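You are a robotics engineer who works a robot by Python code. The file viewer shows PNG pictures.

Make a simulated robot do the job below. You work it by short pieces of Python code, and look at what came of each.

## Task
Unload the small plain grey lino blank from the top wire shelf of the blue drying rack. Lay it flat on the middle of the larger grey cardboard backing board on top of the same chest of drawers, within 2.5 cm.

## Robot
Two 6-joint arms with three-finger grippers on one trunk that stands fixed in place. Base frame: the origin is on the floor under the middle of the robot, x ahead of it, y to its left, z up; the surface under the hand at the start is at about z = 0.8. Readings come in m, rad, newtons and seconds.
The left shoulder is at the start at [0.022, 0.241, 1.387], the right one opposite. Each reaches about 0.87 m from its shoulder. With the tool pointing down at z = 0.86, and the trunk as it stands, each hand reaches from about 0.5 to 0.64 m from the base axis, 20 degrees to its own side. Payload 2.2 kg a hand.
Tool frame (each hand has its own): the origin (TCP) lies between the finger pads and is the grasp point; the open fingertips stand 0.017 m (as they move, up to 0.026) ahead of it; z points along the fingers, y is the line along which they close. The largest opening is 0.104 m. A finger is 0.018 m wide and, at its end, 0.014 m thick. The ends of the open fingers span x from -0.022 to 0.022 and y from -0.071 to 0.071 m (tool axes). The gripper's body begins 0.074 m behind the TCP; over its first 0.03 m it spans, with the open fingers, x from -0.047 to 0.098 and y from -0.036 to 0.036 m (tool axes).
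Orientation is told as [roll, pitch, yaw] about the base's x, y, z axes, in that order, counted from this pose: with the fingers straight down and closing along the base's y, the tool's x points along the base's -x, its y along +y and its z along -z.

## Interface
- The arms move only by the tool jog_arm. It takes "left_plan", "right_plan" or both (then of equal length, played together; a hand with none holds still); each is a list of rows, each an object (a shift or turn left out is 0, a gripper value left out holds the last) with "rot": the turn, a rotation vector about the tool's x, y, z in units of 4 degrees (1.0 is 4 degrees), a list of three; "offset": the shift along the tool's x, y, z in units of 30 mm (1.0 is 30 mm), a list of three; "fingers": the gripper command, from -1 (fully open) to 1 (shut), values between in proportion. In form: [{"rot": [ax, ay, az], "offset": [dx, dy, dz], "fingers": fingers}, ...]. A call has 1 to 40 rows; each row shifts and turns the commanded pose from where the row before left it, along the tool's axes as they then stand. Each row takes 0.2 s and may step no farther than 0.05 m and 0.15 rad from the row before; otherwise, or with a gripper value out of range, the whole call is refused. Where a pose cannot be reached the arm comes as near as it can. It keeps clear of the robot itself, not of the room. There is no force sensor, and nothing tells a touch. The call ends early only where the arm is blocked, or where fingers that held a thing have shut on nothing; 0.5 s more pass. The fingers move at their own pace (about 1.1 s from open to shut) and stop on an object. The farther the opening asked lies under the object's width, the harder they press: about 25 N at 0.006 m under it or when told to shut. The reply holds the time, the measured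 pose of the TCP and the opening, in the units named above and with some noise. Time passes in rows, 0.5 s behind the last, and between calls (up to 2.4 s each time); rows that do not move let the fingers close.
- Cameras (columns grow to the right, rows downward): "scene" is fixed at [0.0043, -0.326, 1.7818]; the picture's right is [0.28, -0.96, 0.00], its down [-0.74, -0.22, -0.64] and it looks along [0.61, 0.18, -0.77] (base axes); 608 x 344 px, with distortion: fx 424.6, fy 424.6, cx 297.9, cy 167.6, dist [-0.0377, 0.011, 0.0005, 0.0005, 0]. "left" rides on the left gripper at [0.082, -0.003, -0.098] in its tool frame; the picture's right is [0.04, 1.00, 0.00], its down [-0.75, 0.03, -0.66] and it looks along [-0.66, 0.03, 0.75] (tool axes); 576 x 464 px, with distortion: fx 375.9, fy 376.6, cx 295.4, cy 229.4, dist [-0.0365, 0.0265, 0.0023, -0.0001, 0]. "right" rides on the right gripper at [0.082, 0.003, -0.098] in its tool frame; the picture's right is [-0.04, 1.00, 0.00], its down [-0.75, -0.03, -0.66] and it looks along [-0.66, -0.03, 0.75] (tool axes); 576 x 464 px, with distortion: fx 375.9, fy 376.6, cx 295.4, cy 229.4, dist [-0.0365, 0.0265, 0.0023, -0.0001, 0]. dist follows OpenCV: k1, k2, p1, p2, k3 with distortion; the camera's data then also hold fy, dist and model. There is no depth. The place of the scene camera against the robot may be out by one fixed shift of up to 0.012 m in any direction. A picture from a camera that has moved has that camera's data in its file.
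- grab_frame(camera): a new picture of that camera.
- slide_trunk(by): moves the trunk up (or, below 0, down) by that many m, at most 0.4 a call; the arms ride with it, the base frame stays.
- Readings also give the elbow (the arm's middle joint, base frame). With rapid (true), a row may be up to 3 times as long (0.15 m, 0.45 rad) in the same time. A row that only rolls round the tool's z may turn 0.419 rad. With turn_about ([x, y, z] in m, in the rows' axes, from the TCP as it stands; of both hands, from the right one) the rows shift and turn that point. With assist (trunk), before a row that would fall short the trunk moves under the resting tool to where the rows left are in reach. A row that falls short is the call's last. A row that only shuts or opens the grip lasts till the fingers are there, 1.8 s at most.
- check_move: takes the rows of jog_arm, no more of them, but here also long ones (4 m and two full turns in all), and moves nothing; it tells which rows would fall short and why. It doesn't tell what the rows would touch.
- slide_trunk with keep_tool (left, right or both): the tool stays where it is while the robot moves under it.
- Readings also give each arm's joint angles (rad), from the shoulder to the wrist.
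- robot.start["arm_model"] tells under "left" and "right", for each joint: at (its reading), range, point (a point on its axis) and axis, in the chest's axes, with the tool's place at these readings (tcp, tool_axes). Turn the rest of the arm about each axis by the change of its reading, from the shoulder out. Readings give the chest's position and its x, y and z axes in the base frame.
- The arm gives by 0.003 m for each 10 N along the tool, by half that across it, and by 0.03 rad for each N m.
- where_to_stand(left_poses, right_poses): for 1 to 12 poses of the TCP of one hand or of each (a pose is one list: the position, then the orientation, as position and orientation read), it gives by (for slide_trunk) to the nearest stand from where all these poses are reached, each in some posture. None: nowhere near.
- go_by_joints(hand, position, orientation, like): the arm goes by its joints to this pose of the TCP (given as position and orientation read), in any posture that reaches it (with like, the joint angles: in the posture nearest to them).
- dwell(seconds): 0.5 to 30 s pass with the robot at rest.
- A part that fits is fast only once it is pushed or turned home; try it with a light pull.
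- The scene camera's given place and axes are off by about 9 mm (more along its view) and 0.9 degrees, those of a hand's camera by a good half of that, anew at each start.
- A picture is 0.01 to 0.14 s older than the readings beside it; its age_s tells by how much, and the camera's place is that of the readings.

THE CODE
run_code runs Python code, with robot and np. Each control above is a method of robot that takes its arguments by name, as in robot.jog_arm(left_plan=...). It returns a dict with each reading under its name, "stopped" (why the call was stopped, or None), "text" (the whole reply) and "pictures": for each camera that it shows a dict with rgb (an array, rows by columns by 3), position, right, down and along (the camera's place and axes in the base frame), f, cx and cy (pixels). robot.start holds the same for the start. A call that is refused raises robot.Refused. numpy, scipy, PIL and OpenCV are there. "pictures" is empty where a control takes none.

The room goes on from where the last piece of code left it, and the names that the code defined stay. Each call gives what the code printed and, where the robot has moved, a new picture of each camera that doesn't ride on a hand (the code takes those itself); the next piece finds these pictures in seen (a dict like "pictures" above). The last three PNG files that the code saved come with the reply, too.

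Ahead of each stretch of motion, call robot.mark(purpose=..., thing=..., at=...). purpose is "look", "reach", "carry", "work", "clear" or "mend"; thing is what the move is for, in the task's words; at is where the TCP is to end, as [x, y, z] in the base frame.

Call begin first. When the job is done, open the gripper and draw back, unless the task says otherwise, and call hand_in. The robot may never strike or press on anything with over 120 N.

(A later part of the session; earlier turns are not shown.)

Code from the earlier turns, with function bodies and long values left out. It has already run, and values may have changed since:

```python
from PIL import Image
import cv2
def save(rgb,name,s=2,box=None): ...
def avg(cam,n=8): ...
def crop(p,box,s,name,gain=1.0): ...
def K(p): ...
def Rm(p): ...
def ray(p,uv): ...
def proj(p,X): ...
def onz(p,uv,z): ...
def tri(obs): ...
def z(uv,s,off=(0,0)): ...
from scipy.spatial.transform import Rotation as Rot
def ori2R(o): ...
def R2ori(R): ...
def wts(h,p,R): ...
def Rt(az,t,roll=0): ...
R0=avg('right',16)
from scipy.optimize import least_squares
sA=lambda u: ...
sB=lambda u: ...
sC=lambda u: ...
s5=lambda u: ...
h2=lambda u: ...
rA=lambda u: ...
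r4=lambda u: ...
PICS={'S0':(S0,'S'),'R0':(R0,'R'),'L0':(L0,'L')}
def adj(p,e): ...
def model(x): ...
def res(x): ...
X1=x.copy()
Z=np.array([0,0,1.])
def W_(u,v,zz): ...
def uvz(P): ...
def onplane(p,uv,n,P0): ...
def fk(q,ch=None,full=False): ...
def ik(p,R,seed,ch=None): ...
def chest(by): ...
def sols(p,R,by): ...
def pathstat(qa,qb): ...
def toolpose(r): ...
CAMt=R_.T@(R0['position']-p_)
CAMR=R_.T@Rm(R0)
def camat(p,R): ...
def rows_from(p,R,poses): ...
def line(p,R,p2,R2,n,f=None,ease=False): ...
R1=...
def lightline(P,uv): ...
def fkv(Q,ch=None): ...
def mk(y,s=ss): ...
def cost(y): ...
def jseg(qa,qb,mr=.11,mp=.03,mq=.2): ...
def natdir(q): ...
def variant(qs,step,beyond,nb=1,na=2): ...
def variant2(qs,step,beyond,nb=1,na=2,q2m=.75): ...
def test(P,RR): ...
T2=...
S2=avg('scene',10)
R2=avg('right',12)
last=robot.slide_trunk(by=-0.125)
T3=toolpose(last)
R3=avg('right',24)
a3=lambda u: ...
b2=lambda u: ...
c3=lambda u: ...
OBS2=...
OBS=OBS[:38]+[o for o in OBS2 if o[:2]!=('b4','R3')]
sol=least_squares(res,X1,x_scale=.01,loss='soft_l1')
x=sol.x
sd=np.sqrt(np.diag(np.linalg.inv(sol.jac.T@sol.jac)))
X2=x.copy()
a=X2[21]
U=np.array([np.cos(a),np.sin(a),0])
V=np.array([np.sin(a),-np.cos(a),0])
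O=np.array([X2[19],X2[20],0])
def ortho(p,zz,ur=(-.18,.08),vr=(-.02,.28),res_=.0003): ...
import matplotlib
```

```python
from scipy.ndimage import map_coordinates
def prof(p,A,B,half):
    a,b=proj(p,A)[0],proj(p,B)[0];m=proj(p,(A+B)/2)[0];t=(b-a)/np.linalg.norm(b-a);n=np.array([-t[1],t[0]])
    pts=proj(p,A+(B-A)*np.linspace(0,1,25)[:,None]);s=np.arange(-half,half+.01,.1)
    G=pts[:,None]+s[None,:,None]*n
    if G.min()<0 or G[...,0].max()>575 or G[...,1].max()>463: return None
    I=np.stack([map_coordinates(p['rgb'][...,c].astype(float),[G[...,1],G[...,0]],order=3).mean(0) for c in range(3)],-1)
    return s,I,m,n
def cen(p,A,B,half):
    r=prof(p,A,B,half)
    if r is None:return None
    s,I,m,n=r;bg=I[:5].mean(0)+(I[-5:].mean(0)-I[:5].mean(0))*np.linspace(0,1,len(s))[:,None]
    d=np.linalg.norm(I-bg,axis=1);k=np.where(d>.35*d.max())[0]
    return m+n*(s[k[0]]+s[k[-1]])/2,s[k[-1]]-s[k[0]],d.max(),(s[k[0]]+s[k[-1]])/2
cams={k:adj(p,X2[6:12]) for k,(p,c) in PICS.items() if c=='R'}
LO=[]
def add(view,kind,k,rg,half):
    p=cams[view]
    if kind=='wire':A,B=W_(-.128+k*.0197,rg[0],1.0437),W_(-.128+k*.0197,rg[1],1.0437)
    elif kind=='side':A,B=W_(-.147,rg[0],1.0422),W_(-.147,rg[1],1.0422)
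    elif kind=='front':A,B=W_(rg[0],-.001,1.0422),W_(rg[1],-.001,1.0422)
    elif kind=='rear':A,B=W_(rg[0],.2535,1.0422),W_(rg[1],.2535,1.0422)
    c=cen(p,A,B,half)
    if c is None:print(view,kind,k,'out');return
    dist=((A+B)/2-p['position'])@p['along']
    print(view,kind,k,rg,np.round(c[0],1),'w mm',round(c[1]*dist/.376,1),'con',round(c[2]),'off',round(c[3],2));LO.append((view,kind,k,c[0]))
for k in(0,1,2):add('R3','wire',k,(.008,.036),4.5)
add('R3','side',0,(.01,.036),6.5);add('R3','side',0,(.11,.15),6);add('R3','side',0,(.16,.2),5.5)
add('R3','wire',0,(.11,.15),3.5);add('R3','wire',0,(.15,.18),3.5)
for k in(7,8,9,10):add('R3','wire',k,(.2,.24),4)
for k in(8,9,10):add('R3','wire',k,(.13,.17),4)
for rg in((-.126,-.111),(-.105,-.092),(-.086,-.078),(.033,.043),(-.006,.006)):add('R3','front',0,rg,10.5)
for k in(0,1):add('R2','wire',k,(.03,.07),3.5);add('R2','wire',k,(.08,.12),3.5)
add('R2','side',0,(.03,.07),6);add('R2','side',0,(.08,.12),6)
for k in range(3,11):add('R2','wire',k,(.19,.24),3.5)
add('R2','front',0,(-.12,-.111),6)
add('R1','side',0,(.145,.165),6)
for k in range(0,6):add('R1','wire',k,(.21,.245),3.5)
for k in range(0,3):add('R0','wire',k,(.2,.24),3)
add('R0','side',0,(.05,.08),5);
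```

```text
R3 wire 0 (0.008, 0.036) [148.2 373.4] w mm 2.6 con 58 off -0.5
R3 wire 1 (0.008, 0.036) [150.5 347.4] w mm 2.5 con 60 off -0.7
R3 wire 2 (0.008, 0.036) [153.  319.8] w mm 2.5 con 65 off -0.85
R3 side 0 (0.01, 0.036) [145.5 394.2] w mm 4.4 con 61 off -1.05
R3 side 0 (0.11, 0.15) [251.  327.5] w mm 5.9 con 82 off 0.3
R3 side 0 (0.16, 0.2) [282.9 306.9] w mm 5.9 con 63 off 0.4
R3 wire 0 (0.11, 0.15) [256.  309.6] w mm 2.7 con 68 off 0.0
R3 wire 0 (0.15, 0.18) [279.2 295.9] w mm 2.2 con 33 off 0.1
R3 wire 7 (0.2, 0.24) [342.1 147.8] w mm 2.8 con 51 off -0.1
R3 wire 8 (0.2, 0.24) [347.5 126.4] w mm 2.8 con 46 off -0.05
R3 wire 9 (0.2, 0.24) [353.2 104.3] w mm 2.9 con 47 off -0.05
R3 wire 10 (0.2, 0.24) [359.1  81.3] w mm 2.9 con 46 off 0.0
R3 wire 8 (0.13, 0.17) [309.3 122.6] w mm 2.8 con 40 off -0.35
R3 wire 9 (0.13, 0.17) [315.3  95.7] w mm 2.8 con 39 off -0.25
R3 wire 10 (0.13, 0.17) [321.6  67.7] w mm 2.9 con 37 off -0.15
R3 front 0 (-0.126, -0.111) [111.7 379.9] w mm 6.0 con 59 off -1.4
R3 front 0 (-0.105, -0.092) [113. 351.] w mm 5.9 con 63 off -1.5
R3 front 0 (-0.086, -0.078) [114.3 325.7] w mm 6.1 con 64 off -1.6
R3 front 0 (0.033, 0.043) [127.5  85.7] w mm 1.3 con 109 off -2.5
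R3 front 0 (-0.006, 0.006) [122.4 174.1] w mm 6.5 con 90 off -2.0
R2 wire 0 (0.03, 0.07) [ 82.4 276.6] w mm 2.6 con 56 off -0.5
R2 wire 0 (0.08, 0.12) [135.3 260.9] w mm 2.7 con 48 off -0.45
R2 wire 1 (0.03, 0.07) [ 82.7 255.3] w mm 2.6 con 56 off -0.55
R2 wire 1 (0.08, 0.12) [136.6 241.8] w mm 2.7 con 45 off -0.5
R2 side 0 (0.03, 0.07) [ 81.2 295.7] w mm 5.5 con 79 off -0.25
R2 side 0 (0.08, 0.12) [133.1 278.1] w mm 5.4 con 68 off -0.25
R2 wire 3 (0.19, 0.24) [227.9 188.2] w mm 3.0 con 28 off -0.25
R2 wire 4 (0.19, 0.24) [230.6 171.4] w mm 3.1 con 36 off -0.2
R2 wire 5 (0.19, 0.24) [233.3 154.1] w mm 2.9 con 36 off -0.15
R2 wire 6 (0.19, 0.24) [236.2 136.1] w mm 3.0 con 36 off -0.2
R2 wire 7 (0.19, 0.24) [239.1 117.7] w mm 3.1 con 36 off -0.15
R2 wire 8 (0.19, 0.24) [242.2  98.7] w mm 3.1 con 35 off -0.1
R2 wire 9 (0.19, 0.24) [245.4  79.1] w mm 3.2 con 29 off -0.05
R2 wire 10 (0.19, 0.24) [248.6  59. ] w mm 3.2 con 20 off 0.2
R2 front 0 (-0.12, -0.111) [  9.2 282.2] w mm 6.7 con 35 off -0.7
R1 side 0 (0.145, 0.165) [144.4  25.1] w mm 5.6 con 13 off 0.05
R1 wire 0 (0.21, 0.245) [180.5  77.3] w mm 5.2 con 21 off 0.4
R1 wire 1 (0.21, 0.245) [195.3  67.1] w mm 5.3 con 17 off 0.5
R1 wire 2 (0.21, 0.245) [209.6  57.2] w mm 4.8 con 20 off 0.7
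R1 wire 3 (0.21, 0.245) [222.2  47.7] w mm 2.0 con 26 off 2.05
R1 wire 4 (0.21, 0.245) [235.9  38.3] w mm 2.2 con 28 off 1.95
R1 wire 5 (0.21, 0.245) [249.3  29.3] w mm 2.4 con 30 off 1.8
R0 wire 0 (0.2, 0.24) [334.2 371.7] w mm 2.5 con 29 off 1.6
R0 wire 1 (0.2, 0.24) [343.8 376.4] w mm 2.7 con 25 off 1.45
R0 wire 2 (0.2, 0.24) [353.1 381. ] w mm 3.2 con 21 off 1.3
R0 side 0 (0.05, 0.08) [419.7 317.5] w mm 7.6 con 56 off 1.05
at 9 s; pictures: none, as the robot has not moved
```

```python
LO=[l for i,l in enumerate(LO) if not (l[0]=='R1' and l[1]=='wire') and i not in (3,18) and not (l[0]=='R0' and l[1]=='side')]
add('R3','side',0,(.024,.036),8.5)
for k in range(0,6):add('R1','wire',k,(.21,.245),5.5)
add('R3','front',0,(.034,.044),13);add('R3','front',0,(-.026,-.016),12)
LO=[l for l in LO if not (l[1]=='front' and l[0]=='R3' and l[3][1]<100)]
LO+=[('R3','front',0,c3((116,130))),('R3','blbot',0,a3((511,170))),('R3','blbot',0,c3((470,480))),('R3','blbot',0,c3((506,170))),('R2','blbot',0,b2((355,690))),
 ('R0','front',0,rA((640,505))),('R0','front',0,rA((780,625))),('R0','side',0,r4((580,657))),('S0','front',0,sA((250,545))),('S0','front',0,sA((470,803))),('S0','side',0,sB((560,315)))]
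VIEWS=['R0','R1','R2','R3']
def getcams(x):
    E={'S':x[:6],'R':x[6:12],'L':x[12:18]};c={k:adj(p,E[cc]) for k,(p,cc) in PICS.items()}
    for i,k in enumerate(VIEWS):c[k]=adj(c[k],x[56+6*i:62+6*i])
    return c
def res2(x):
    M=model(x);cams=getcams(x);a=x[21];U=np.array([np.cos(a),np.sin(a),0]);V=np.array([np.sin(a),-np.cos(a),0]);O=np.array([x[19],x[20],x[23]])
    pitch,wz,w0,th,W2=x[51:56]
    r=[(proj(cams[c],M[k])[0]-uv)/(.3 if (k[:2]=='bl' and c in('R2','R3')) else .6) for k,c,uv in OBS]
    rl=[]
    for view,kind,k,uv in LO:
        o,d=ray(cams[view],uv)
        if kind=='wire':P0,D=O+U*(w0+(k-6.5)*pitch)+Z*wz,V
        elif kind=='side':P0,D=O-U*W2/2,V
        elif kind=='front':P0,D=O,U
        elif kind=='blbot':P0,D=M['blFR']-Z*th,M['blFL']-M['blFR']
        n=np.cross(P0-o,D);rl.append(d@n/np.linalg.norm(n)*376/(.2 if view in('R2','R3') else .4))
    r+=[rl,x[:3]/.006,x[3:6]/.009,x[6:9]/np.array([.0025,.0025,.004]),x[9:12]/.006,x[12:15]/.003,x[15:18]/.005,[(x[22]-W2)/.002],x[56:]/np.tile([.0003]*3+[.001]*3,len(VIEWS))]
    return np.concatenate(r)
x0=np.r_[X2,.0197,.0015,0,.003,.295,np.zeros(24)]
sol=least_squares(res2,x0,x_scale=.01,loss='soft_l1');x=sol.x;sd=np.sqrt(np.diag(np.linalg.inv(sol.jac.T@sol.jac)))
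NM='zt,ox,oy,a,W,ztop,dz,Wp,vp,zp,vf,bu,bv,bl,bw,bz,ba'.split(',')
def report(x,sd):
    print(sol.cost,x[:6],x[6:12],sd[6:12]);print([(n,round(float(a),4),round(float(b),4)) for n,a,b in zip(NM,x[18:],sd[18:])]);print('pitch,wz,w0,th,W2',x[51:56],sd[51:56]);print(x[56:].reshape(-1,6))
report(x,sd);print(np.round(sol.fun[2*len(OBS):2*len(OBS)+len(LO)],1))
X3=x.copy()
def toolcam(x):
    return adj(camat(np.zeros(3),np.eye(3)),x[6:12])
for xx in (np.zeros(12),X3):
    tc=toolcam(xx);ex=np.array([1.,0,0])
    print('open thumb',onplane(tc,h2((274,364)),ex,ex*.009),'open finger',onplane(tc,h2((924,280)),ex,ex*.022),'closed finger',onplane(tc,h2((580,276)),ex,ex*.022))
crop(R3,(200,120,380,280),6,'a.png',1.8)
```

```text
R3 side 0 (0.024, 0.036) [155.1 389.1] w mm 5.6 con 77 off -0.1
R1 wire 0 (0.21, 0.245) [178.3  77.9] w mm 2.9 con 53 off 2.65
R1 wire 1 (0.21, 0.245) [193.3  67.5] w mm 2.9 con 49 off 2.5
R1 wire 2 (0.21, 0.245) [208.   57.4] w mm 3.0 con 42 off 2.25
R1 wire 3 (0.21, 0.245) [222.2  47.7] w mm 2.9 con 45 off 2.1
R1 wire 4 (0.21, 0.245) [235.9  38.3] w mm 3.0 con 43 off 2.0
R1 wire 5 (0.21, 0.245) [249.2  29.3] w mm 3.0 con 43 off 1.9
R3 front 0 (0.034, 0.044) [127.6  83.2] w mm 1.3 con 107 off -2.5
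R3 front 0 (-0.026, -0.016) [118.4 217.5] w mm 2.6 con 47 off -3.45
36.7983606652062 [-0.0021 -0.0024  0.0005 -0.0048 -0.0052  0.002 ] [ 0.0002  0.0004 -0.0057 -0.0097  0.0039 -0.0009] [0.0016 0.0014 0.002  0.0019 0.0015 0.0017]
[('zt', 0.8048, 0.0031), ('ox', 0.7281, 0.0014), ('oy', -0.1919, 0.0015), ('a', 0.7861, 0.0025), ('W', 0.2996, 0.0019), ('ztop', 1.0399, 0.0024), ('dz', 0.0898, 0.0008), ('Wp', 0.3407, 0.002), ('vp', 0.2579, 0.0014), ('zp', 1.0727, 0.0026), ('vf', 0.0009, 0.0009), ('bu', -0.0007, 0.0009), ('bv', 0.069, 0.0005), ('bl', 0.0986, 0.0004), ('bw', 0.0734, 0.0004), ('bz', 0.0069, 0.0005), ('ba', -0.0038, 0.0015)]
pitch,wz,w0,th,W2 [ 0.0198  0.0013 -0.001   0.0033  0.2985] [0.0001 0.0003 0.0009 0.0002 0.0023]
[[ 0.0001  0.0001 -0.0001 -0.0005  0.0011 -0.0007]
 [-0.     -0.     -0.      0.0003 -0.      0.    ]
 [ 0.0001  0.0002 -0.0002 -0.0004  0.0002  0.0002]
 [-0.0002 -0.0003  0.0006  0.0004 -0.0015  0.0003]]
[ 0.5  0.1 -0.2  0.2  0.   0.2  0.1 -0.1  0.1  0.   0.1 -0.4 -0.2 -0.1
  0.2  0.1 -0.  -0.1  0.2 -0.3  0.1 -0.4  0.2 -0.4 -0.4 -0.1  0.1 -0.2
 -0.   0.1  0.2  1.   0.  -6.2 -0.1 -0.2 -0.4  0.2  0.5  0.4  0.1  0.
  0.1  0.  -6.6  0.6 -0.3 -0.   0.4 -0.2  0.   0.5  0.2 -0.9  0.3  2.4]
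open thumb [ 0.009  -0.0579  0.0159] open finger [0.022  0.0553 0.0137] closed finger [ 0.022  -0.0014  0.0194]
open thumb [ 0.009  -0.0588  0.014 ] open finger [0.022  0.0583 0.0131] closed finger [ 0.022  -0.0008  0.0187]
at 9 s; pictures: a.png
```

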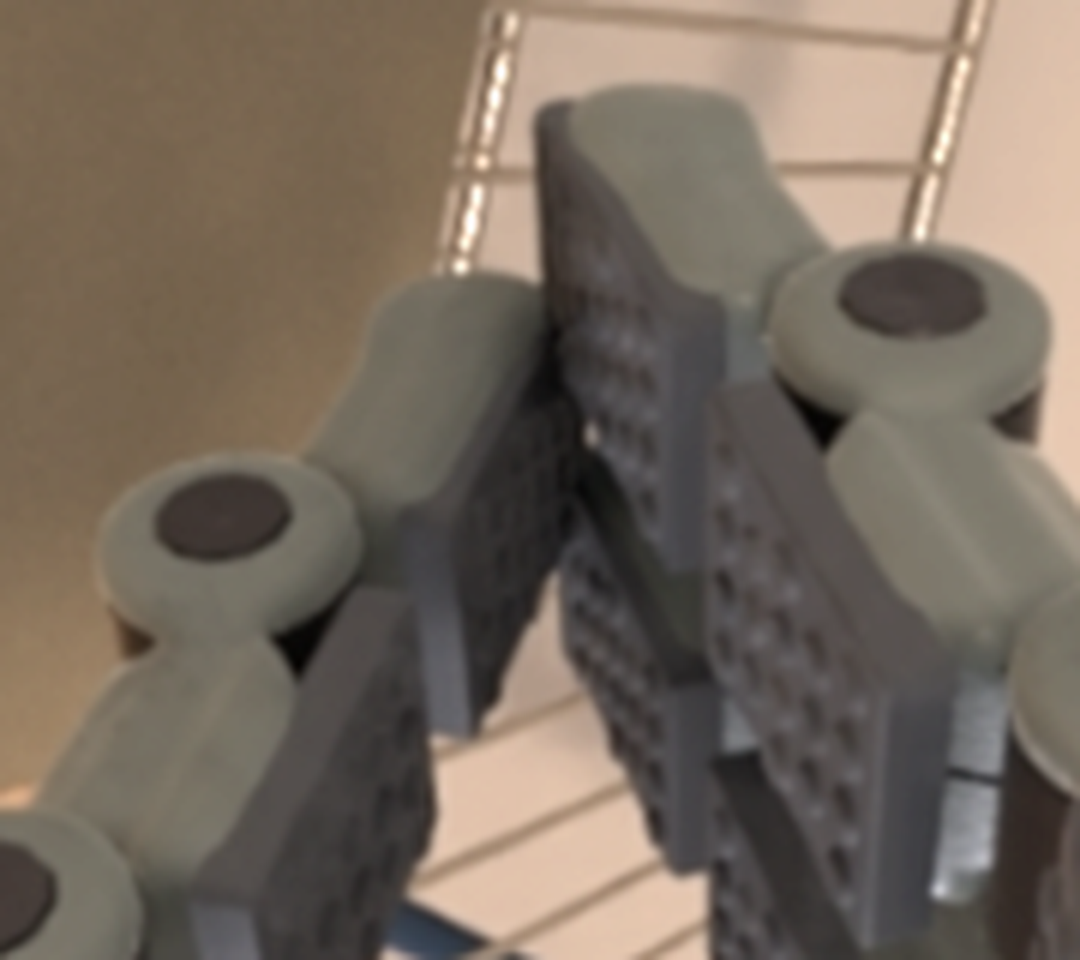

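```python
bad=[33,44,55];LO=[l for i,l in enumerate(LO) if i not in bad]
def res3(x):
    tc=toolcam(x);ex=np.array([1.,0,0])
    a=onplane(tc,h2((274,364)),ex,ex*.009);b=onplane(tc,h2((924,280)),ex,ex*.022)
    return np.r_[res2(x),(a[1]+b[1])/.001,(b[1]-a[1]-.114)/.002,(a[2]-.016)/.0015,(b[2]-.016)/.0015]
sol=least_squares(res3,X3,x_scale=.01,loss='soft_l1');x=sol.x;sd=np.sqrt(np.diag(np.linalg.inv(sol.jac.T@sol.jac)));report(x,sd);X3=x.copy()
tc=toolcam(X3);ex=np.array([1.,0,0]);cc=lambda u:z(u,6,(200,120))
for n,uv,xx in [('pad tip',cc((548,300)),.009),('tip top',cc((470,272)),.007),('tip outer',cc((385,293)),.006),('outer2',cc((365,330)),.005),('outer3',cc((320,440)),.005),('k1c',cc((222,515)),.0095),('k1 outer',cc((97,555)),.007),('pad base',cc((450,520)),.009),('k2c',h2((391,541)),.0105),('k2 outer',h2((342,556)),.008),('pad2 tip',cc((415,598)),.009),('pad2 base',cc((252,905)),.009),
 ('F tip',cc((535,115)),.022),('F padbase',cc((675,320)),.022),('F k1',cc((912,293)),.0225),('F k2',h2((796,459)),.0235),
 ('o tip',h2((274,364)),.009),('o outer',h2((210,380)),.006),('o k1',h2((191,467)),.0095),('o k2',h2((176,611)),.0105),('o padbase',h2((272,447)),.009),('base',h2((355,882)),.012)]:
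    print(n,onplane(tc,uv,ex,ex*xx))
```

```text
25.144507812418894 [-0.0014 -0.0008  0.0008 -0.0033 -0.0054  0.0029] [ 0.0004 -0.0008 -0.005  -0.0109  0.0031 -0.0005] [0.0006 0.0007 0.0014 0.0017 0.0014 0.0015]
[('zt', 0.8039, 0.0015), ('ox', 0.7292, 0.0012), ('oy', -0.1921, 0.0012), ('a', 0.7848, 0.0022), ('W', 0.3004, 0.0016), ('ztop', 1.039, 0.001), ('dz', 0.0899, 0.0007), ('Wp', 0.3408, 0.0018), ('vp', 0.2581, 0.0012), ('zp', 1.0718, 0.0015), ('vf', 0.0009, 0.001), ('bu', -0.0008, 0.0009), ('bv', 0.069, 0.0005), ('bl', 0.0988, 0.0004), ('bw', 0.0735, 0.0003), ('bz', 0.0069, 0.0004), ('ba', -0.0039, 0.0015)]
pitch,wz,w0,th,W2 [ 0.0199  0.0017 -0.001   0.0033  0.2993] [0.0001 0.0003 0.0009 0.0002 0.002 ]
[[ 0.0001  0.0001 -0.0001 -0.0009  0.0008 -0.0003]
 [-0.0001 -0.     -0.      0.0002 -0.0003 -0.    ]
 [ 0.0001  0.0002 -0.0002 -0.0003  0.0004  0.0001]
 [-0.0003 -0.0003  0.0005  0.0006 -0.0012  0.0003]]
pad tip [ 0.009  -0.0009  0.0196]
tip top [ 0.007  -0.0061  0.0265]
tip outer [ 0.006  -0.0118  0.0259]
outer2 [ 0.005  -0.0131  0.0231]
outer3 [ 0.005 -0.015  0.011]
k1c [ 0.0095 -0.019  -0.002 ]
k1 outer [ 0.007  -0.0265 -0.002 ]
pad base [ 0.009  -0.0062 -0.0025]
k2c [ 0.0105 -0.0269 -0.0316]
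k2 outer [ 0.008  -0.0344 -0.0319]
pad2 tip [ 0.009  -0.0078 -0.0091]
pad2 base [ 0.009  -0.0143 -0.0309]
F tip [ 0.022  -0.001   0.0195]
F padbase [ 0.022   0.0065 -0.0031]
F k1 [ 0.0225  0.0188 -0.0021]
F k2 [ 0.0235  0.0267 -0.0319]
o tip [ 0.009  -0.0589  0.0156]
o outer [ 0.006  -0.0724  0.0155]
o k1 [ 0.0095 -0.0629 -0.0135]
o k2 [ 0.0105 -0.0527 -0.0426]
o padbase [ 0.009  -0.0515 -0.0087]
base [ 0.012  -0.0214 -0.0756]
at 9 s; pictures: none, as the robot has not moved
```

```python
M=model(X3);a=X3[21];U=np.array([np.cos(a),np.sin(a),0]);V=np.array([np.sin(a),-np.cos(a),0]);O=np.array([X3[19],X3[20],0])
def shot(n=12):
    rs=[robot.grab_frame(camera='right') for i in range(n)];ps=[r['pictures']['right'] for r in rs]
    p=dict(ps[-1]);p['rgb']=np.clip(np.mean([q['rgb'].astype(float) for q in ps],0)+.5,0,255).astype(np.uint8)
    for k in ['position','right','down','along']: p[k]=np.mean([q[k] for q in ps],0)
    return p,rs
_,rs=shot(4);print(rs[0].keys());print([r['pictures']['right']['position'] for r in rs],[r.get('right_position') for r in rs])
Rk=Rt(-20,44,80);TIP=np.array([.006,-.012,.023])
pk=W_(-.001,.118,1.042)-Rk@TIP;print(pk,uvz(pk))
CHn=[np.array(last['chest position']),np.array(last['chest axes']).T]
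print(ik(pk,Rk,last['right_joint angles'],CHn))
pn,Rn=toolpose(last);pre=pk+Z*.014
L=line(pn,Rn,pre,Rk,9,ease=True)
rows=rows_from(pn,Rn,L);t=robot.check_move(right_plan=rows+rows_from(pre,Rk,[(pk,Rk)]))['text'];print(t)
if t.startswith('every'):
    robot.mark(purpose='reach',thing='small plain grey lino blank',at=pk.tolist())
    last=robot.jog_arm(right_plan=rows);print(last['text'],last['stopped'])
    R4,_=shot();T4=toolpose(last);crop(R4,(0,0,576,464),2,'a.png',1.3);print(T4[0]-pre)
```

```text
dict_keys(['stopped', 'text', 'taken', 'pictures'])
[array([ 0.6923, -0.0885,  1.1853]), array([ 0.6923, -0.0885,  1.1853]), array([ 0.6923, -0.0885,  1.1853]), array([ 0.6923, -0.0885,  1.1853])] [None, None, None, None]
[ 0.8043 -0.2776  1.0675] [-0.0073  0.1135  1.0675]
(array([ 1.1939, -0.0229,  0.    ,  0.719 , -0.2849, -1.1606,  1.7783]), 5.940691542364199e-12)
every row is in reach
time_s: 12.0
left_position: [0.5008, 0.2409, 0.8543]
left_orientation: [0.0, 0.001, 0.001]
left_width: 0.1041
left_joint angles: [0.464, 0.0, 0.0, 1.569, 0.0, -2.0, 0.0]
left_elbow: [0.198, 0.2421, 0.9633]
right_position: [0.8031, -0.2777, 1.0833]
right_orientation: [0.767, -0.119, -1.803]
right_width: 0.0
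right_joint angles: [1.194, -0.026, 0.0, 0.764, -0.29, -1.199, 1.775]
right_elbow: [0.3571, -0.2314, 1.1537]
right joints allow a turn about the tool's z of: [1.222, -4.712]
trunk travel left (down, up): [-0.454, 0.288]
chest position: [0.0086, 0.0001, 1.2617]
chest axes: [[0.9994, 0.0, -0.0335], [0.0, 1.0, 0.0], [0.0335, 0.0, 0.9994]] None
[-0.0012 -0.0001  0.0018]
at 12 s; pictures: scene, a.png
```

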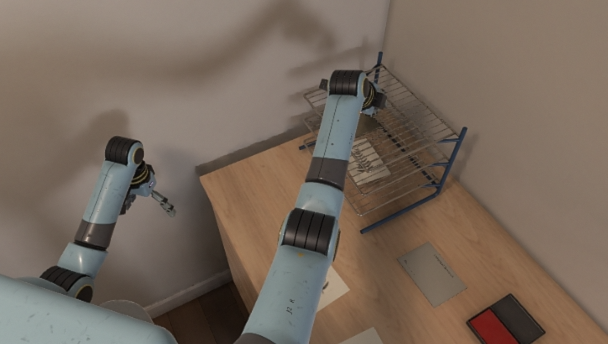

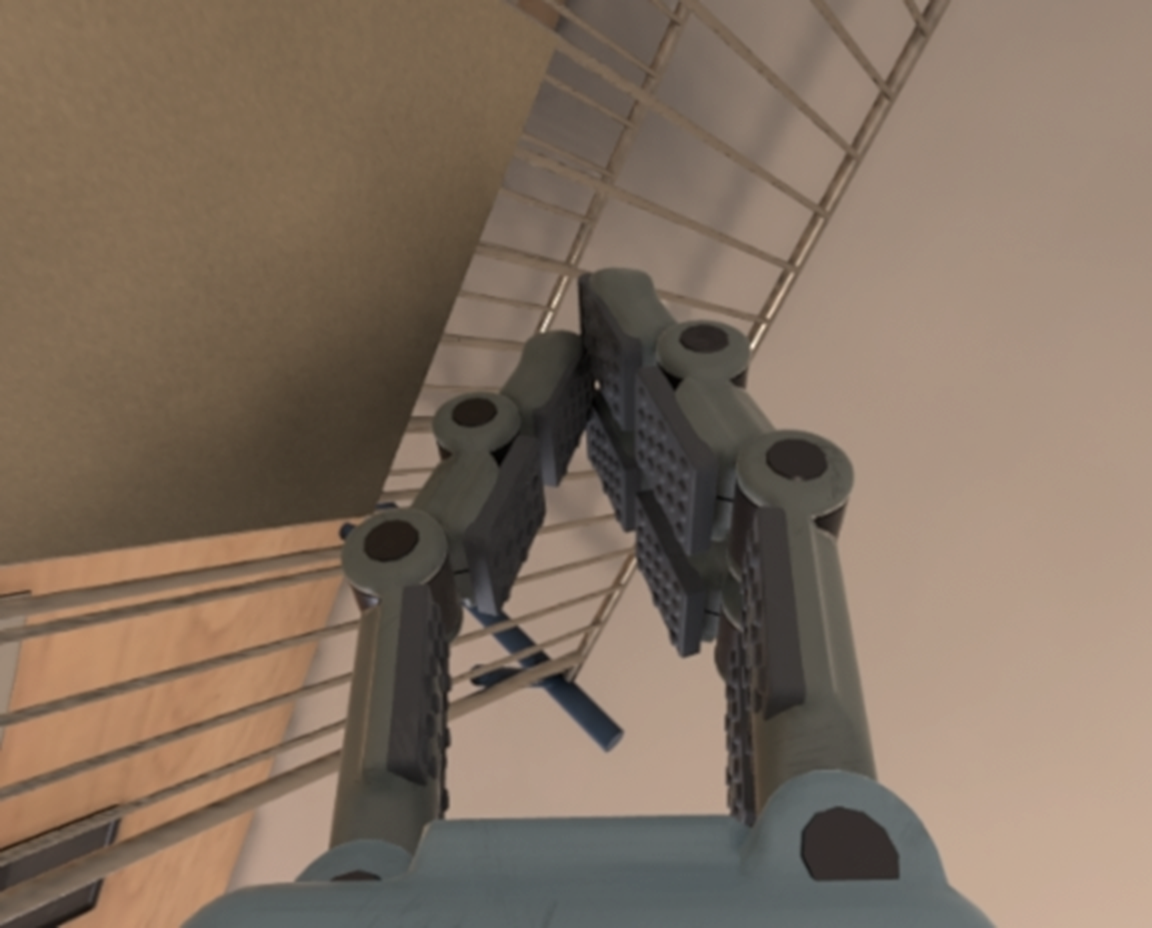

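```python
PICS['R4']=(R4,'R');cams=getcams(X3);
print(proj(cams['R4'],[M['blBL'],M['blBR'],M['postR']])*2+1)
n0=len(LO)
def add(view,kind,k,rg,half):
    p=cams[view];x=X3;zz=x[23]
    if kind=='wire':u=x[53]+(k-6.5)*x[51];A,B=W_(u,rg[0],zz+x[52]),W_(u,rg[1],zz+x[52])
    elif kind=='side':A,B=W_(-x[55]/2,rg[0],zz),W_(-x[55]/2,rg[1],zz)
    elif kind=='front':A,B=W_(rg[0],0,zz),W_(rg[1],0,zz)
    c=cen(p,A,B,half)
    if c is None:print(view,kind,k,'out');return
    dist=((A+B)/2-p['position'])@p['along']
    print(view,kind,k,rg,np.round(c[0],1),'w mm',round(c[1]*dist/.376,1),'con',round(c[2]),'off',round(c[3],2));LO.append((view,kind,k,c[0]))
for k in (0,1,2):add('R4','wire',k,(.05,.085),6)
add('R4','side',0,(.075,.1),8.5)
for k in (7,8,9,10):add('R4','wire',k,(.205,.24),5)
for k in (8,9):add('R4','wire',k,(.155,.18),5.5)
OBS+=[('blBL','R4',h2((556,44))),('blBR','R4',h2((371,516))),('postR','R4',h2((615,741)))]
VIEWS.append('R4')
sol=least_squares(res3,np.r_[X3,np.zeros(6)],x_scale=.01,loss='soft_l1');x=sol.x;sd=np.sqrt(np.diag(np.linalg.inv(sol.jac.T@sol.jac)));report(x,sd)
print(np.round(sol.fun[2*len(OBS)-6:2*len(OBS)],1),np.round(sol.fun[2*len(OBS)+n0:2*len(OBS)+len(LO)],1))
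X4=x.copy()
print('tip now',uvz(T4[0]+T4[1]@TIP), 'cam-derived tcp',R4['position']-T4[1]@CAMt-T4[0])
crop(R4,(240,0,320,70),10,'a.png',1.6)
```

```text
[[556.5199  27.2807]
 [369.478  513.6655]
 [616.2692 746.0246]]
R4 wire 0 out
R4 wire 1 out
R4 wire 2 (0.05, 0.085) [ 62.1 343. ] w mm 2.4 con 77 off -1.3
R4 side 0 (0.075, 0.1) [ 81.5 417.2] w mm 5.6 con 74 off -1.35
R4 wire 7 (0.205, 0.24) [363.3 155.3] w mm 2.7 con 52 off 0.85
R4 wire 8 (0.205, 0.24) [378.5 126.2] w mm 2.8 con 49 off 1.4
R4 wire 9 (0.205, 0.24) [394.5  95.3] w mm 2.6 con 40 off 2.0
R4 wire 10 (0.205, 0.24) [412.2  61.5] w mm 3.5 con 26 off 1.3
R4 wire 8 (0.155, 0.18) [332.7 106.4] w mm 2.8 con 24 off 1.55
R4 wire 9 (0.155, 0.18) [351.4  66.6] w mm 2.4 con 14 off 1.85
39.72540675053919 [-0.0024 -0.0012 -0.0011 -0.0039 -0.0051  0.0035] [ 0.0006 -0.0009 -0.0064 -0.0109  0.0028 -0.0002] [0.0005 0.0006 0.0013 0.0015 0.0014 0.0014]
[('zt', 0.8029, 0.0012), ('ox', 0.7292, 0.001), ('oy', -0.1915, 0.001), ('a', 0.7844, 0.0019), ('W', 0.3011, 0.0015), ('ztop', 1.0388, 0.0009), ('dz', 0.0902, 0.0007), ('Wp', 0.341, 0.0017), ('vp', 0.2593, 0.0008), ('zp', 1.0706, 0.001), ('vf', 0.001, 0.0011), ('bu', -0.0011, 0.0008), ('bv', 0.0691, 0.0005), ('bl', 0.099, 0.0004), ('bw', 0.0738, 0.0003), ('bz', 0.0071, 0.0004), ('ba', -0.0031, 0.0015)]
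pitch,wz,w0,th,W2 [ 0.0199  0.0017 -0.0012  0.0033  0.3006] [0.0001 0.0003 0.0008 0.0002 0.0018]
[[ 0.      0.     -0.0001 -0.0003  0.0005 -0.0003]
 [-0.0001 -0.     -0.      0.0001 -0.0003 -0.    ]
 [ 0.0002  0.0004  0.     -0.0006  0.0008  0.0004]
 [-0.0004 -0.0002  0.0011  0.0007 -0.0011  0.0006]
 [ 0.0001 -0.0001 -0.0009 -0.     -0.     -0.0006]]
[ 0.2 -7.8 -0.1 -1.8 -0.1  0.4] [-1.2 -0.6 -0.1  0.3  0.8 -1.3  0.1 -0.3]
tip now [-0.0018  0.1174  1.0579] cam-derived tcp [-0.0005 -0.002  -0.0016]
at 12 s; pictures: a.png
```

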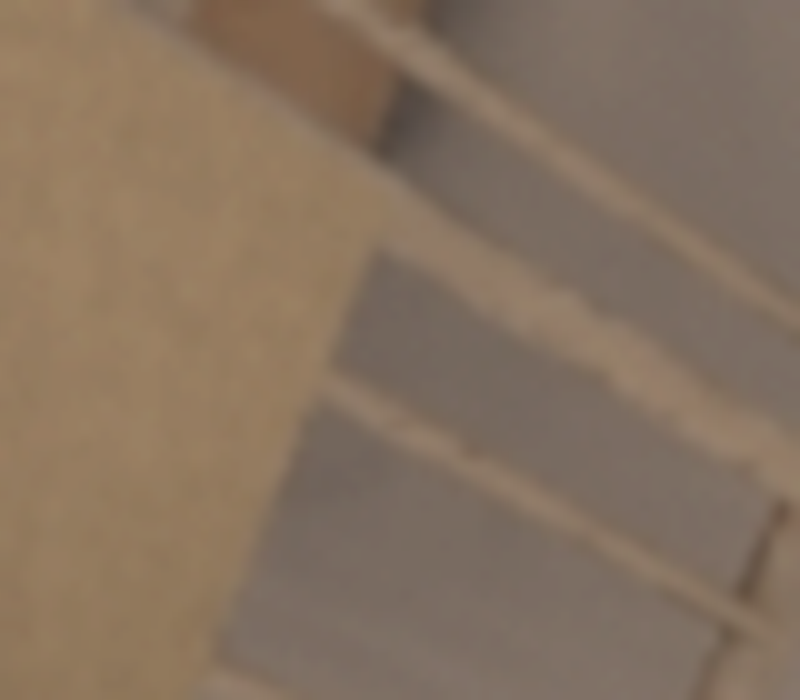

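```python
for p,T in((R0,toolpose(robot.start)),(R2,T2),(R3,T3),(R4,T4)):print(T[1].T@(p['position']-T[0]),Rot.from_matrix(CAMR.T@T[1].T@Rm(p)).as_rotvec())
OBS[-3]=('blBL','R4',z((402,184),10,(240,0)));OBS[-2]=('blBR','R4',h2((371,515)))
def res4(x):
    r=res3(x).copy();n=6*len(VIEWS);r[-4-n:-4]*=np.tile([.5]*3+[.7]*3,len(VIEWS));return r
sol=least_squares(res4,X4,x_scale=.01,loss='soft_l1');x=sol.x;sd=np.sqrt(np.diag(np.linalg.inv(sol.jac.T@sol.jac)));report(x,sd);X4=x.copy()
print(np.round(sol.fun[2*len(OBS)-6:2*len(OBS)],1),np.round(sol.fun[2*len(OBS)+n0:2*len(OBS)+len(LO)],1))
M=model(X4);a=X4[21];U=np.array([np.cos(a),np.sin(a),0]);V=np.array([np.sin(a),-np.cos(a),0]);O=np.array([X4[19],X4[20],0])
tc=toolcam(X4);c4=getcams(X4)['R4']
def toolfromcam(c):
    R=Rm(c)@Rm(tc).T;return c['position']-R@tc['position'],R
pt4,Rt4=toolfromcam(c4);print(pt4-T4[0])
for n,uv,xx in [('tip top',cc((470,272)),.007),('tip outer',cc((385,293)),.006),('tip outer',cc((385,293)),.008),('outer2',cc((365,330)),.005),('outer2',cc((365,330)),.007),('k1 outer',cc((103,525)),.008)]:
    q=onplane(tc,uv,ex,ex*xx);print(n,q,uvz(pt4+Rt4@q))
print('box corner',uvz(pt4+Rt4@np.array([.009,-.0133,.0243])))
```

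```text
[ 0.0825  0.003  -0.0982] [-0.  0.  0.]
[ 0.081   0.003  -0.0999] [ 0.0044  0.0002 -0.0031]
[ 0.0818  0.0047 -0.1005] [-0.0007  0.0013 -0.0027]
[ 0.0806  0.0017 -0.0969] [-0.0016  0.0014 -0.0045]
28.639476702618108 [-0.0021 -0.0015 -0.0008 -0.0041 -0.0051  0.0037] [ 0.0005 -0.0009 -0.006  -0.0107  0.0027 -0.0002] [0.0006 0.0007 0.0016 0.0018 0.0016 0.0017]
[('zt', 0.8025, 0.0014), ('ox', 0.7296, 0.0012), ('oy', -0.1916, 0.0012), ('a', 0.7842, 0.0023), ('W', 0.3011, 0.0016), ('ztop', 1.0386, 0.0011), ('dz', 0.0903, 0.0007), ('Wp', 0.3411, 0.0017), ('vp', 0.2593, 0.0009), ('zp', 1.0703, 0.0011), ('vf', 0.001, 0.001), ('bu', -0.0011, 0.0008), ('bv', 0.0691, 0.0005), ('bl', 0.099, 0.0004), ('bw', 0.0738, 0.0003), ('bz', 0.0071, 0.0004), ('ba', -0.0028, 0.0014)]
pitch,wz,w0,th,W2 [ 0.0199  0.0016 -0.0013  0.0034  0.3006] [0.0001 0.0003 0.0008 0.0002 0.0018]
[[ 0.      0.0002 -0.0002 -0.0005  0.0005 -0.0003]
 [-0.0002 -0.0001 -0.0001  0.0002 -0.0004  0.    ]
 [ 0.0004  0.0005  0.0001 -0.0002  0.0007  0.0011]
 [-0.0004 -0.0004  0.0011  0.0005 -0.001   0.0009]
 [-0.     -0.0003 -0.0011 -0.0002  0.     -0.0023]]
[-1.1 -1.   1.2 -0.9 -0.   0.3] [-0.8 -0.2 -0.5  0.1  0.8 -1.1  0.1 -0. ]
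[-0.0007 -0.0011 -0.001 ]
tip top [ 0.007  -0.0062  0.0272] [0.0009 0.1231 1.0576]
tip outer [ 0.006  -0.012   0.0266] [-0.0027  0.12    1.0543]
tip outer [ 0.008  -0.0116  0.0234] [-0.0018  0.1171  1.0565]
outer2 [ 0.005  -0.0132  0.0237] [-0.005   0.118   1.0556]
outer2 [ 0.007  -0.0128  0.0207] [-0.004   0.1152  1.0578]
k1 outer [ 0.008  -0.0264 -0.0001] [-0.0154  0.0938  1.0632]
box corner [-0.0015  0.1162  1.0546]
at 12 s; pictures: none, as the robot has not moved
```

```python
Rcur=Rot.from_matrix([Rt4,T4[1],Rk]).mean().as_matrix();pcur=(pt4+T4[0])/2
offs=[(0,-.005),(0,-.0095),(0,-.012),(-.0005,-.0133),(-.003,-.0133)]+[(-.003-.006*i,-.0133) for i in range(1,7)]+[(-.043,-.0133),(-.045,-.0133)]
poses=[(pcur+V*dv+Z*dz,Rcur) for dv,dz in offs]
robot.mark(purpose='work',thing='small plain grey lino blank',at=poses[-1][0].tolist())
last=robot.jog_arm(right_plan=rows_from(pcur,Rcur,poses));print(last['text'],last['stopped'])
pcur=poses[-1][0];R5,_=shot();T5=toolpose(last);crop(R5,(0,0,576,464),2,'a.png',1.3);print(T5[0]-pcur)
S5=avg('scene',8);crop(S5,(280,40,490,250),4,'b.png',1.4)
```

```text
time_s: 15.0
left_position: [0.5008, 0.2409, 0.8543]
left_orientation: [0.0, 0.001, 0.001]
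left_width: 0.1041
left_joint angles: [0.464, 0.0, 0.0, 1.569, 0.0, -2.0, 0.0]
left_elbow: [0.198, 0.2421, 0.9633]
right_position: [0.7691, -0.2448, 1.0698]
right_orientation: [0.767, -0.121, -1.803]
right_width: 0.0
right_joint angles: [1.042, -0.091, 0.0, 1.031, -0.346, -1.318, 1.772]
right_elbow: [0.3327, -0.2118, 1.1064]
right joints allow a turn about the tool's z of: [1.222, -4.712]
trunk travel left (down, up): [-0.454, 0.288]
chest position: [0.0086, 0.0002, 1.2617]
chest axes: [[0.9994, 0.0, -0.0335], [0.0, 1.0, -0.0001], [0.0335, 0.0001, 0.9994]] None
[-0.0019  0.0016  0.0003]
at 15 s; pictures: scene, a.png, b.png
```

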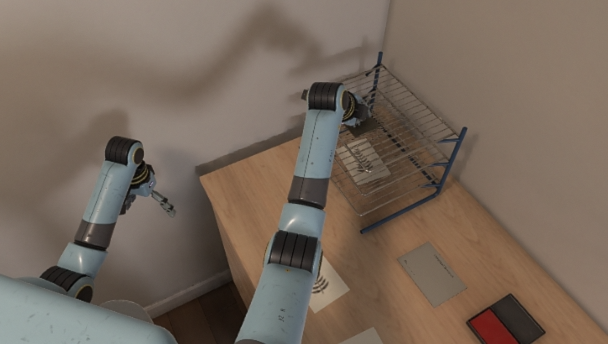

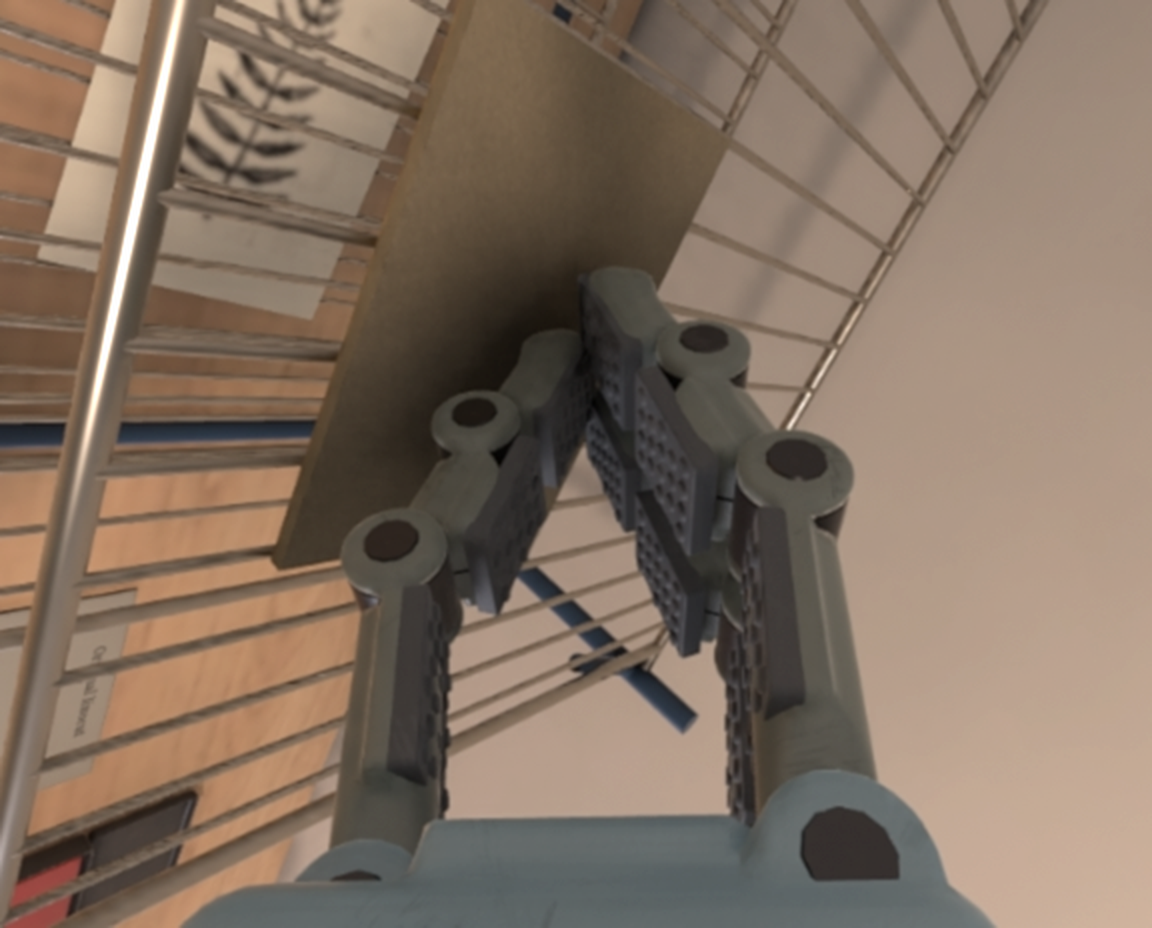

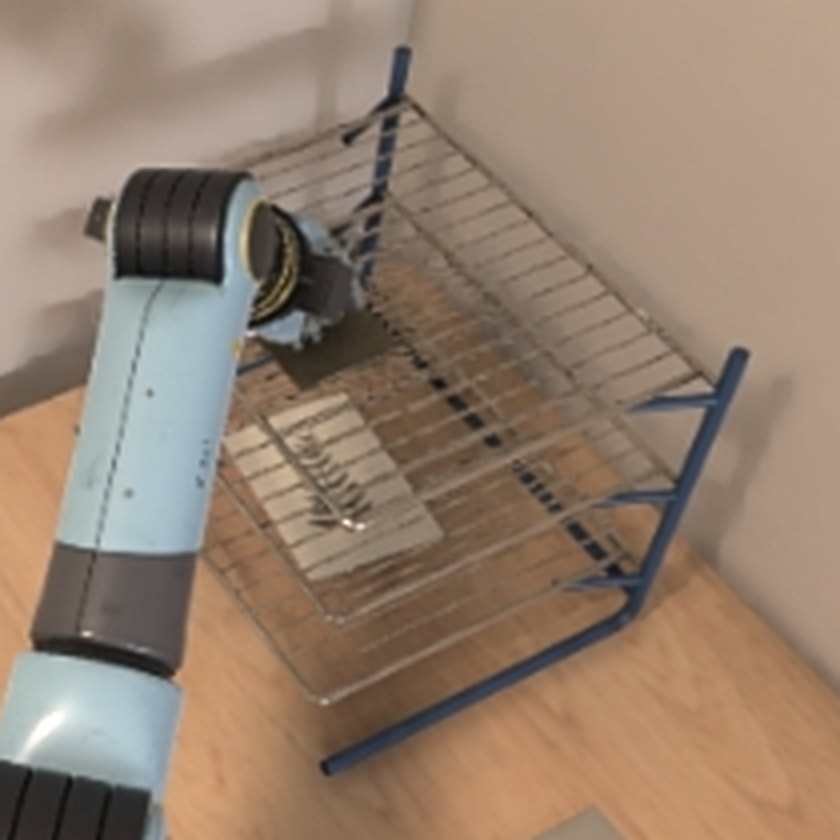

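```python
PICS['R5']=(R5,'R');X3=X4;cams=getcams(X4)
for uv in [(729,137),(283,568),(470,2)]:print(uvz(onz(cams['R5'],h2(uv),1.0457)))
print(proj(cams['R5'],[M['blBL'],M['blFR'],M['postR']])*2+1)
n0=len(LO)
for k in (0,1):add('R5','wire',k,(.02,.06),6)
add('R5','side',0,(.03,.06),9)
for k in (7,8,9,10):add('R5','wire',k,(.205,.24),5)
for k in (7,8,9):add('R5','wire',k,(.125,.145),6)
for rg in((-.106,-.095),(-.066,-.056),(-.046,-.036)):add('R5','front',0,rg,17)
pt5,Rt5=toolfromcam(cams['R5']);print(pt5-T5[0],'box corner',uvz(pt5+Rt5@np.array([.009,-.0133,.0243])))
crop(R5,(200,120,380,280),6,'a.png',2.6)
d=np.clip((R5['rgb'].astype(float)-R4['rgb'])*3+128,0,255).astype(np.uint8);save(d,'b.png',3,(140,110,460,440))
d=np.clip((S5['rgb'].astype(float)-S2['rgb'])*3+128,0,255).astype(np.uint8);save(d,'c.png',4,(280,40,490,250))
```

```text
[0.049  0.1009 1.0457]
[-0.049   0.03    1.0457]
[0.0449 0.0283 1.0457]
[[737.9814 146.3011]
 [292.5939 573.1649]
 [691.9281 725.1341]]
R5 wire 0 (0.02, 0.06) [106.2 410.5] w mm 1.9 con 40 off -2.65
R5 wire 1 (0.02, 0.06) [116.9 380.2] w mm 2.0 con 58 off -2.8
R5 side 0 (0.03, 0.06) [105.5 430.6] w mm 5.6 con 68 off -2.05
R5 wire 7 (0.205, 0.24) [405.4 169.9] w mm 2.6 con 48 off -1.45
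R5 wire 8 (0.205, 0.24) [420.1 145. ] w mm 2.9 con 46 off -1.15
R5 wire 9 (0.205, 0.24) [435.4 119. ] w mm 2.9 con 44 off -0.75
R5 wire 10 (0.205, 0.24) [451.2  91.7] w mm 2.6 con 48 off -0.2
R5 wire 7 (0.125, 0.145) [347.7 158.1] w mm 3.7 con 29 off -0.3
R5 wire 8 (0.125, 0.145) [366.3 122. ] w mm 2.7 con 41 off -1.45
R5 wire 9 (0.125, 0.145) [385.5  85.2] w mm 2.7 con 39 off -0.9
R5 front 0 out
R5 front 0 (-0.066, -0.056) [ 25.  314.9] w mm 6.1 con 49 off -5.3
R5 front 0 (-0.046, -0.036) [ 36.9 262.5] w mm 6.1 con 42 off -4.95
[-0.0004  0.0004  0.    ] box corner [-0.001   0.0681  1.0422]
at 15 s; pictures: a.png, b.png, c.png
```

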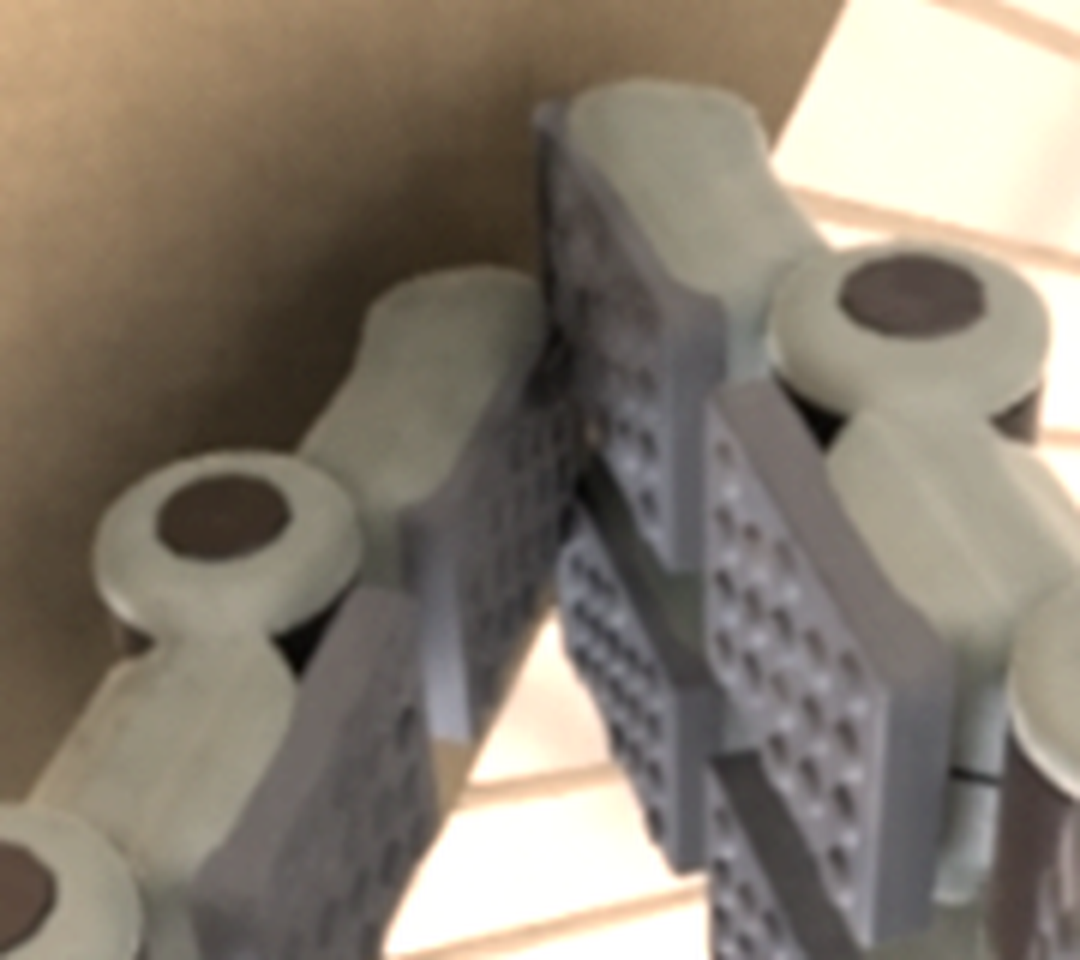

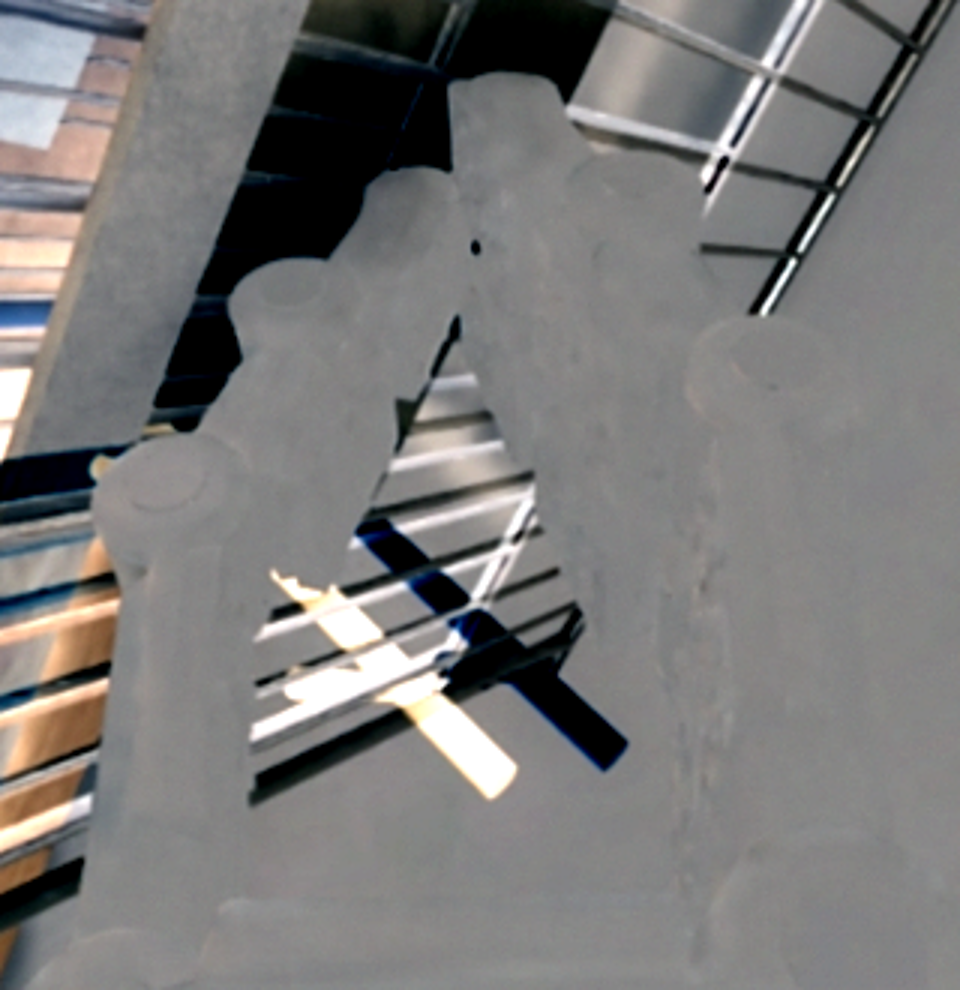

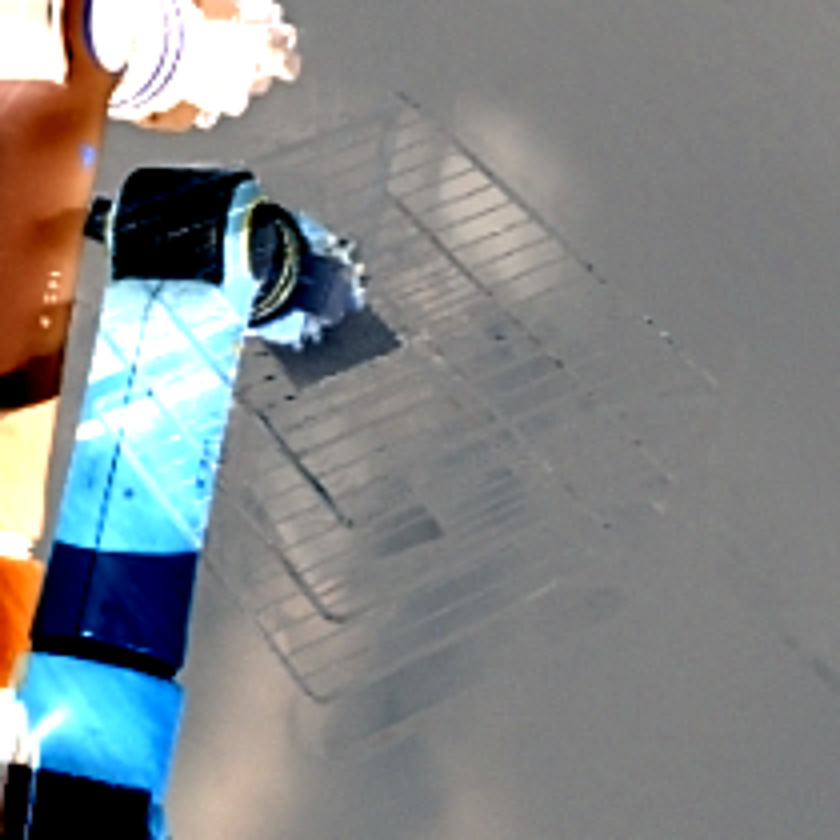

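```python
LO=LO[:n0]
for k in (0,1):add('R5','wire',k,(.02,.06),7.5)
add('R5','side',0,(.03,.06),10)
for k in (7,8,9,10):add('R5','wire',k,(.205,.24),5)
for k in (8,9):add('R5','wire',k,(.125,.145),6)
for rg in((-.066,-.056),(-.046,-.036),(-.006,.003)):add('R5','front',0,rg,21)
crop(R5,(330,40,400,110),10,'a.png',1.6);crop(R5,(110,240,180,310),10,'b.png',1.4);crop(R5,(40,0,160,190),5,'c.png',1.4)
```

```text
R5 wire 0 (0.02, 0.06) [106.2 410.5] w mm 1.8 con 39 off -2.65
R5 wire 1 (0.02, 0.06) [117.  380.4] w mm 2.2 con 66 off -2.65
R5 side 0 (0.03, 0.06) [105.4 430.5] w mm 5.6 con 71 off -2.15
R5 wire 7 (0.205, 0.24) [405.4 169.9] w mm 2.6 con 48 off -1.45
R5 wire 8 (0.205, 0.24) [420.1 145. ] w mm 2.9 con 46 off -1.15
R5 wire 9 (0.205, 0.24) [435.4 119. ] w mm 2.9 con 44 off -0.75
R5 wire 10 (0.205, 0.24) [451.2  91.7] w mm 2.6 con 48 off -0.2
R5 wire 8 (0.125, 0.145) [366.3 122. ] w mm 2.7 con 41 off -1.45
R5 wire 9 (0.125, 0.145) [385.5  85.2] w mm 2.7 con 39 off -0.9
R5 front 0 (-0.066, -0.056) [ 18.6 313.5] w mm 2.3 con 50 off -11.9
R5 front 0 (-0.046, -0.036) [ 35.8 262.3] w mm 6.7 con 78 off -6.0
R5 front 0 (-0.006, 0.003) [ 60.7 134.8] w mm 1.4 con 293 off -9.25
at 15 s; pictures: a.png, b.png, c.png
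```

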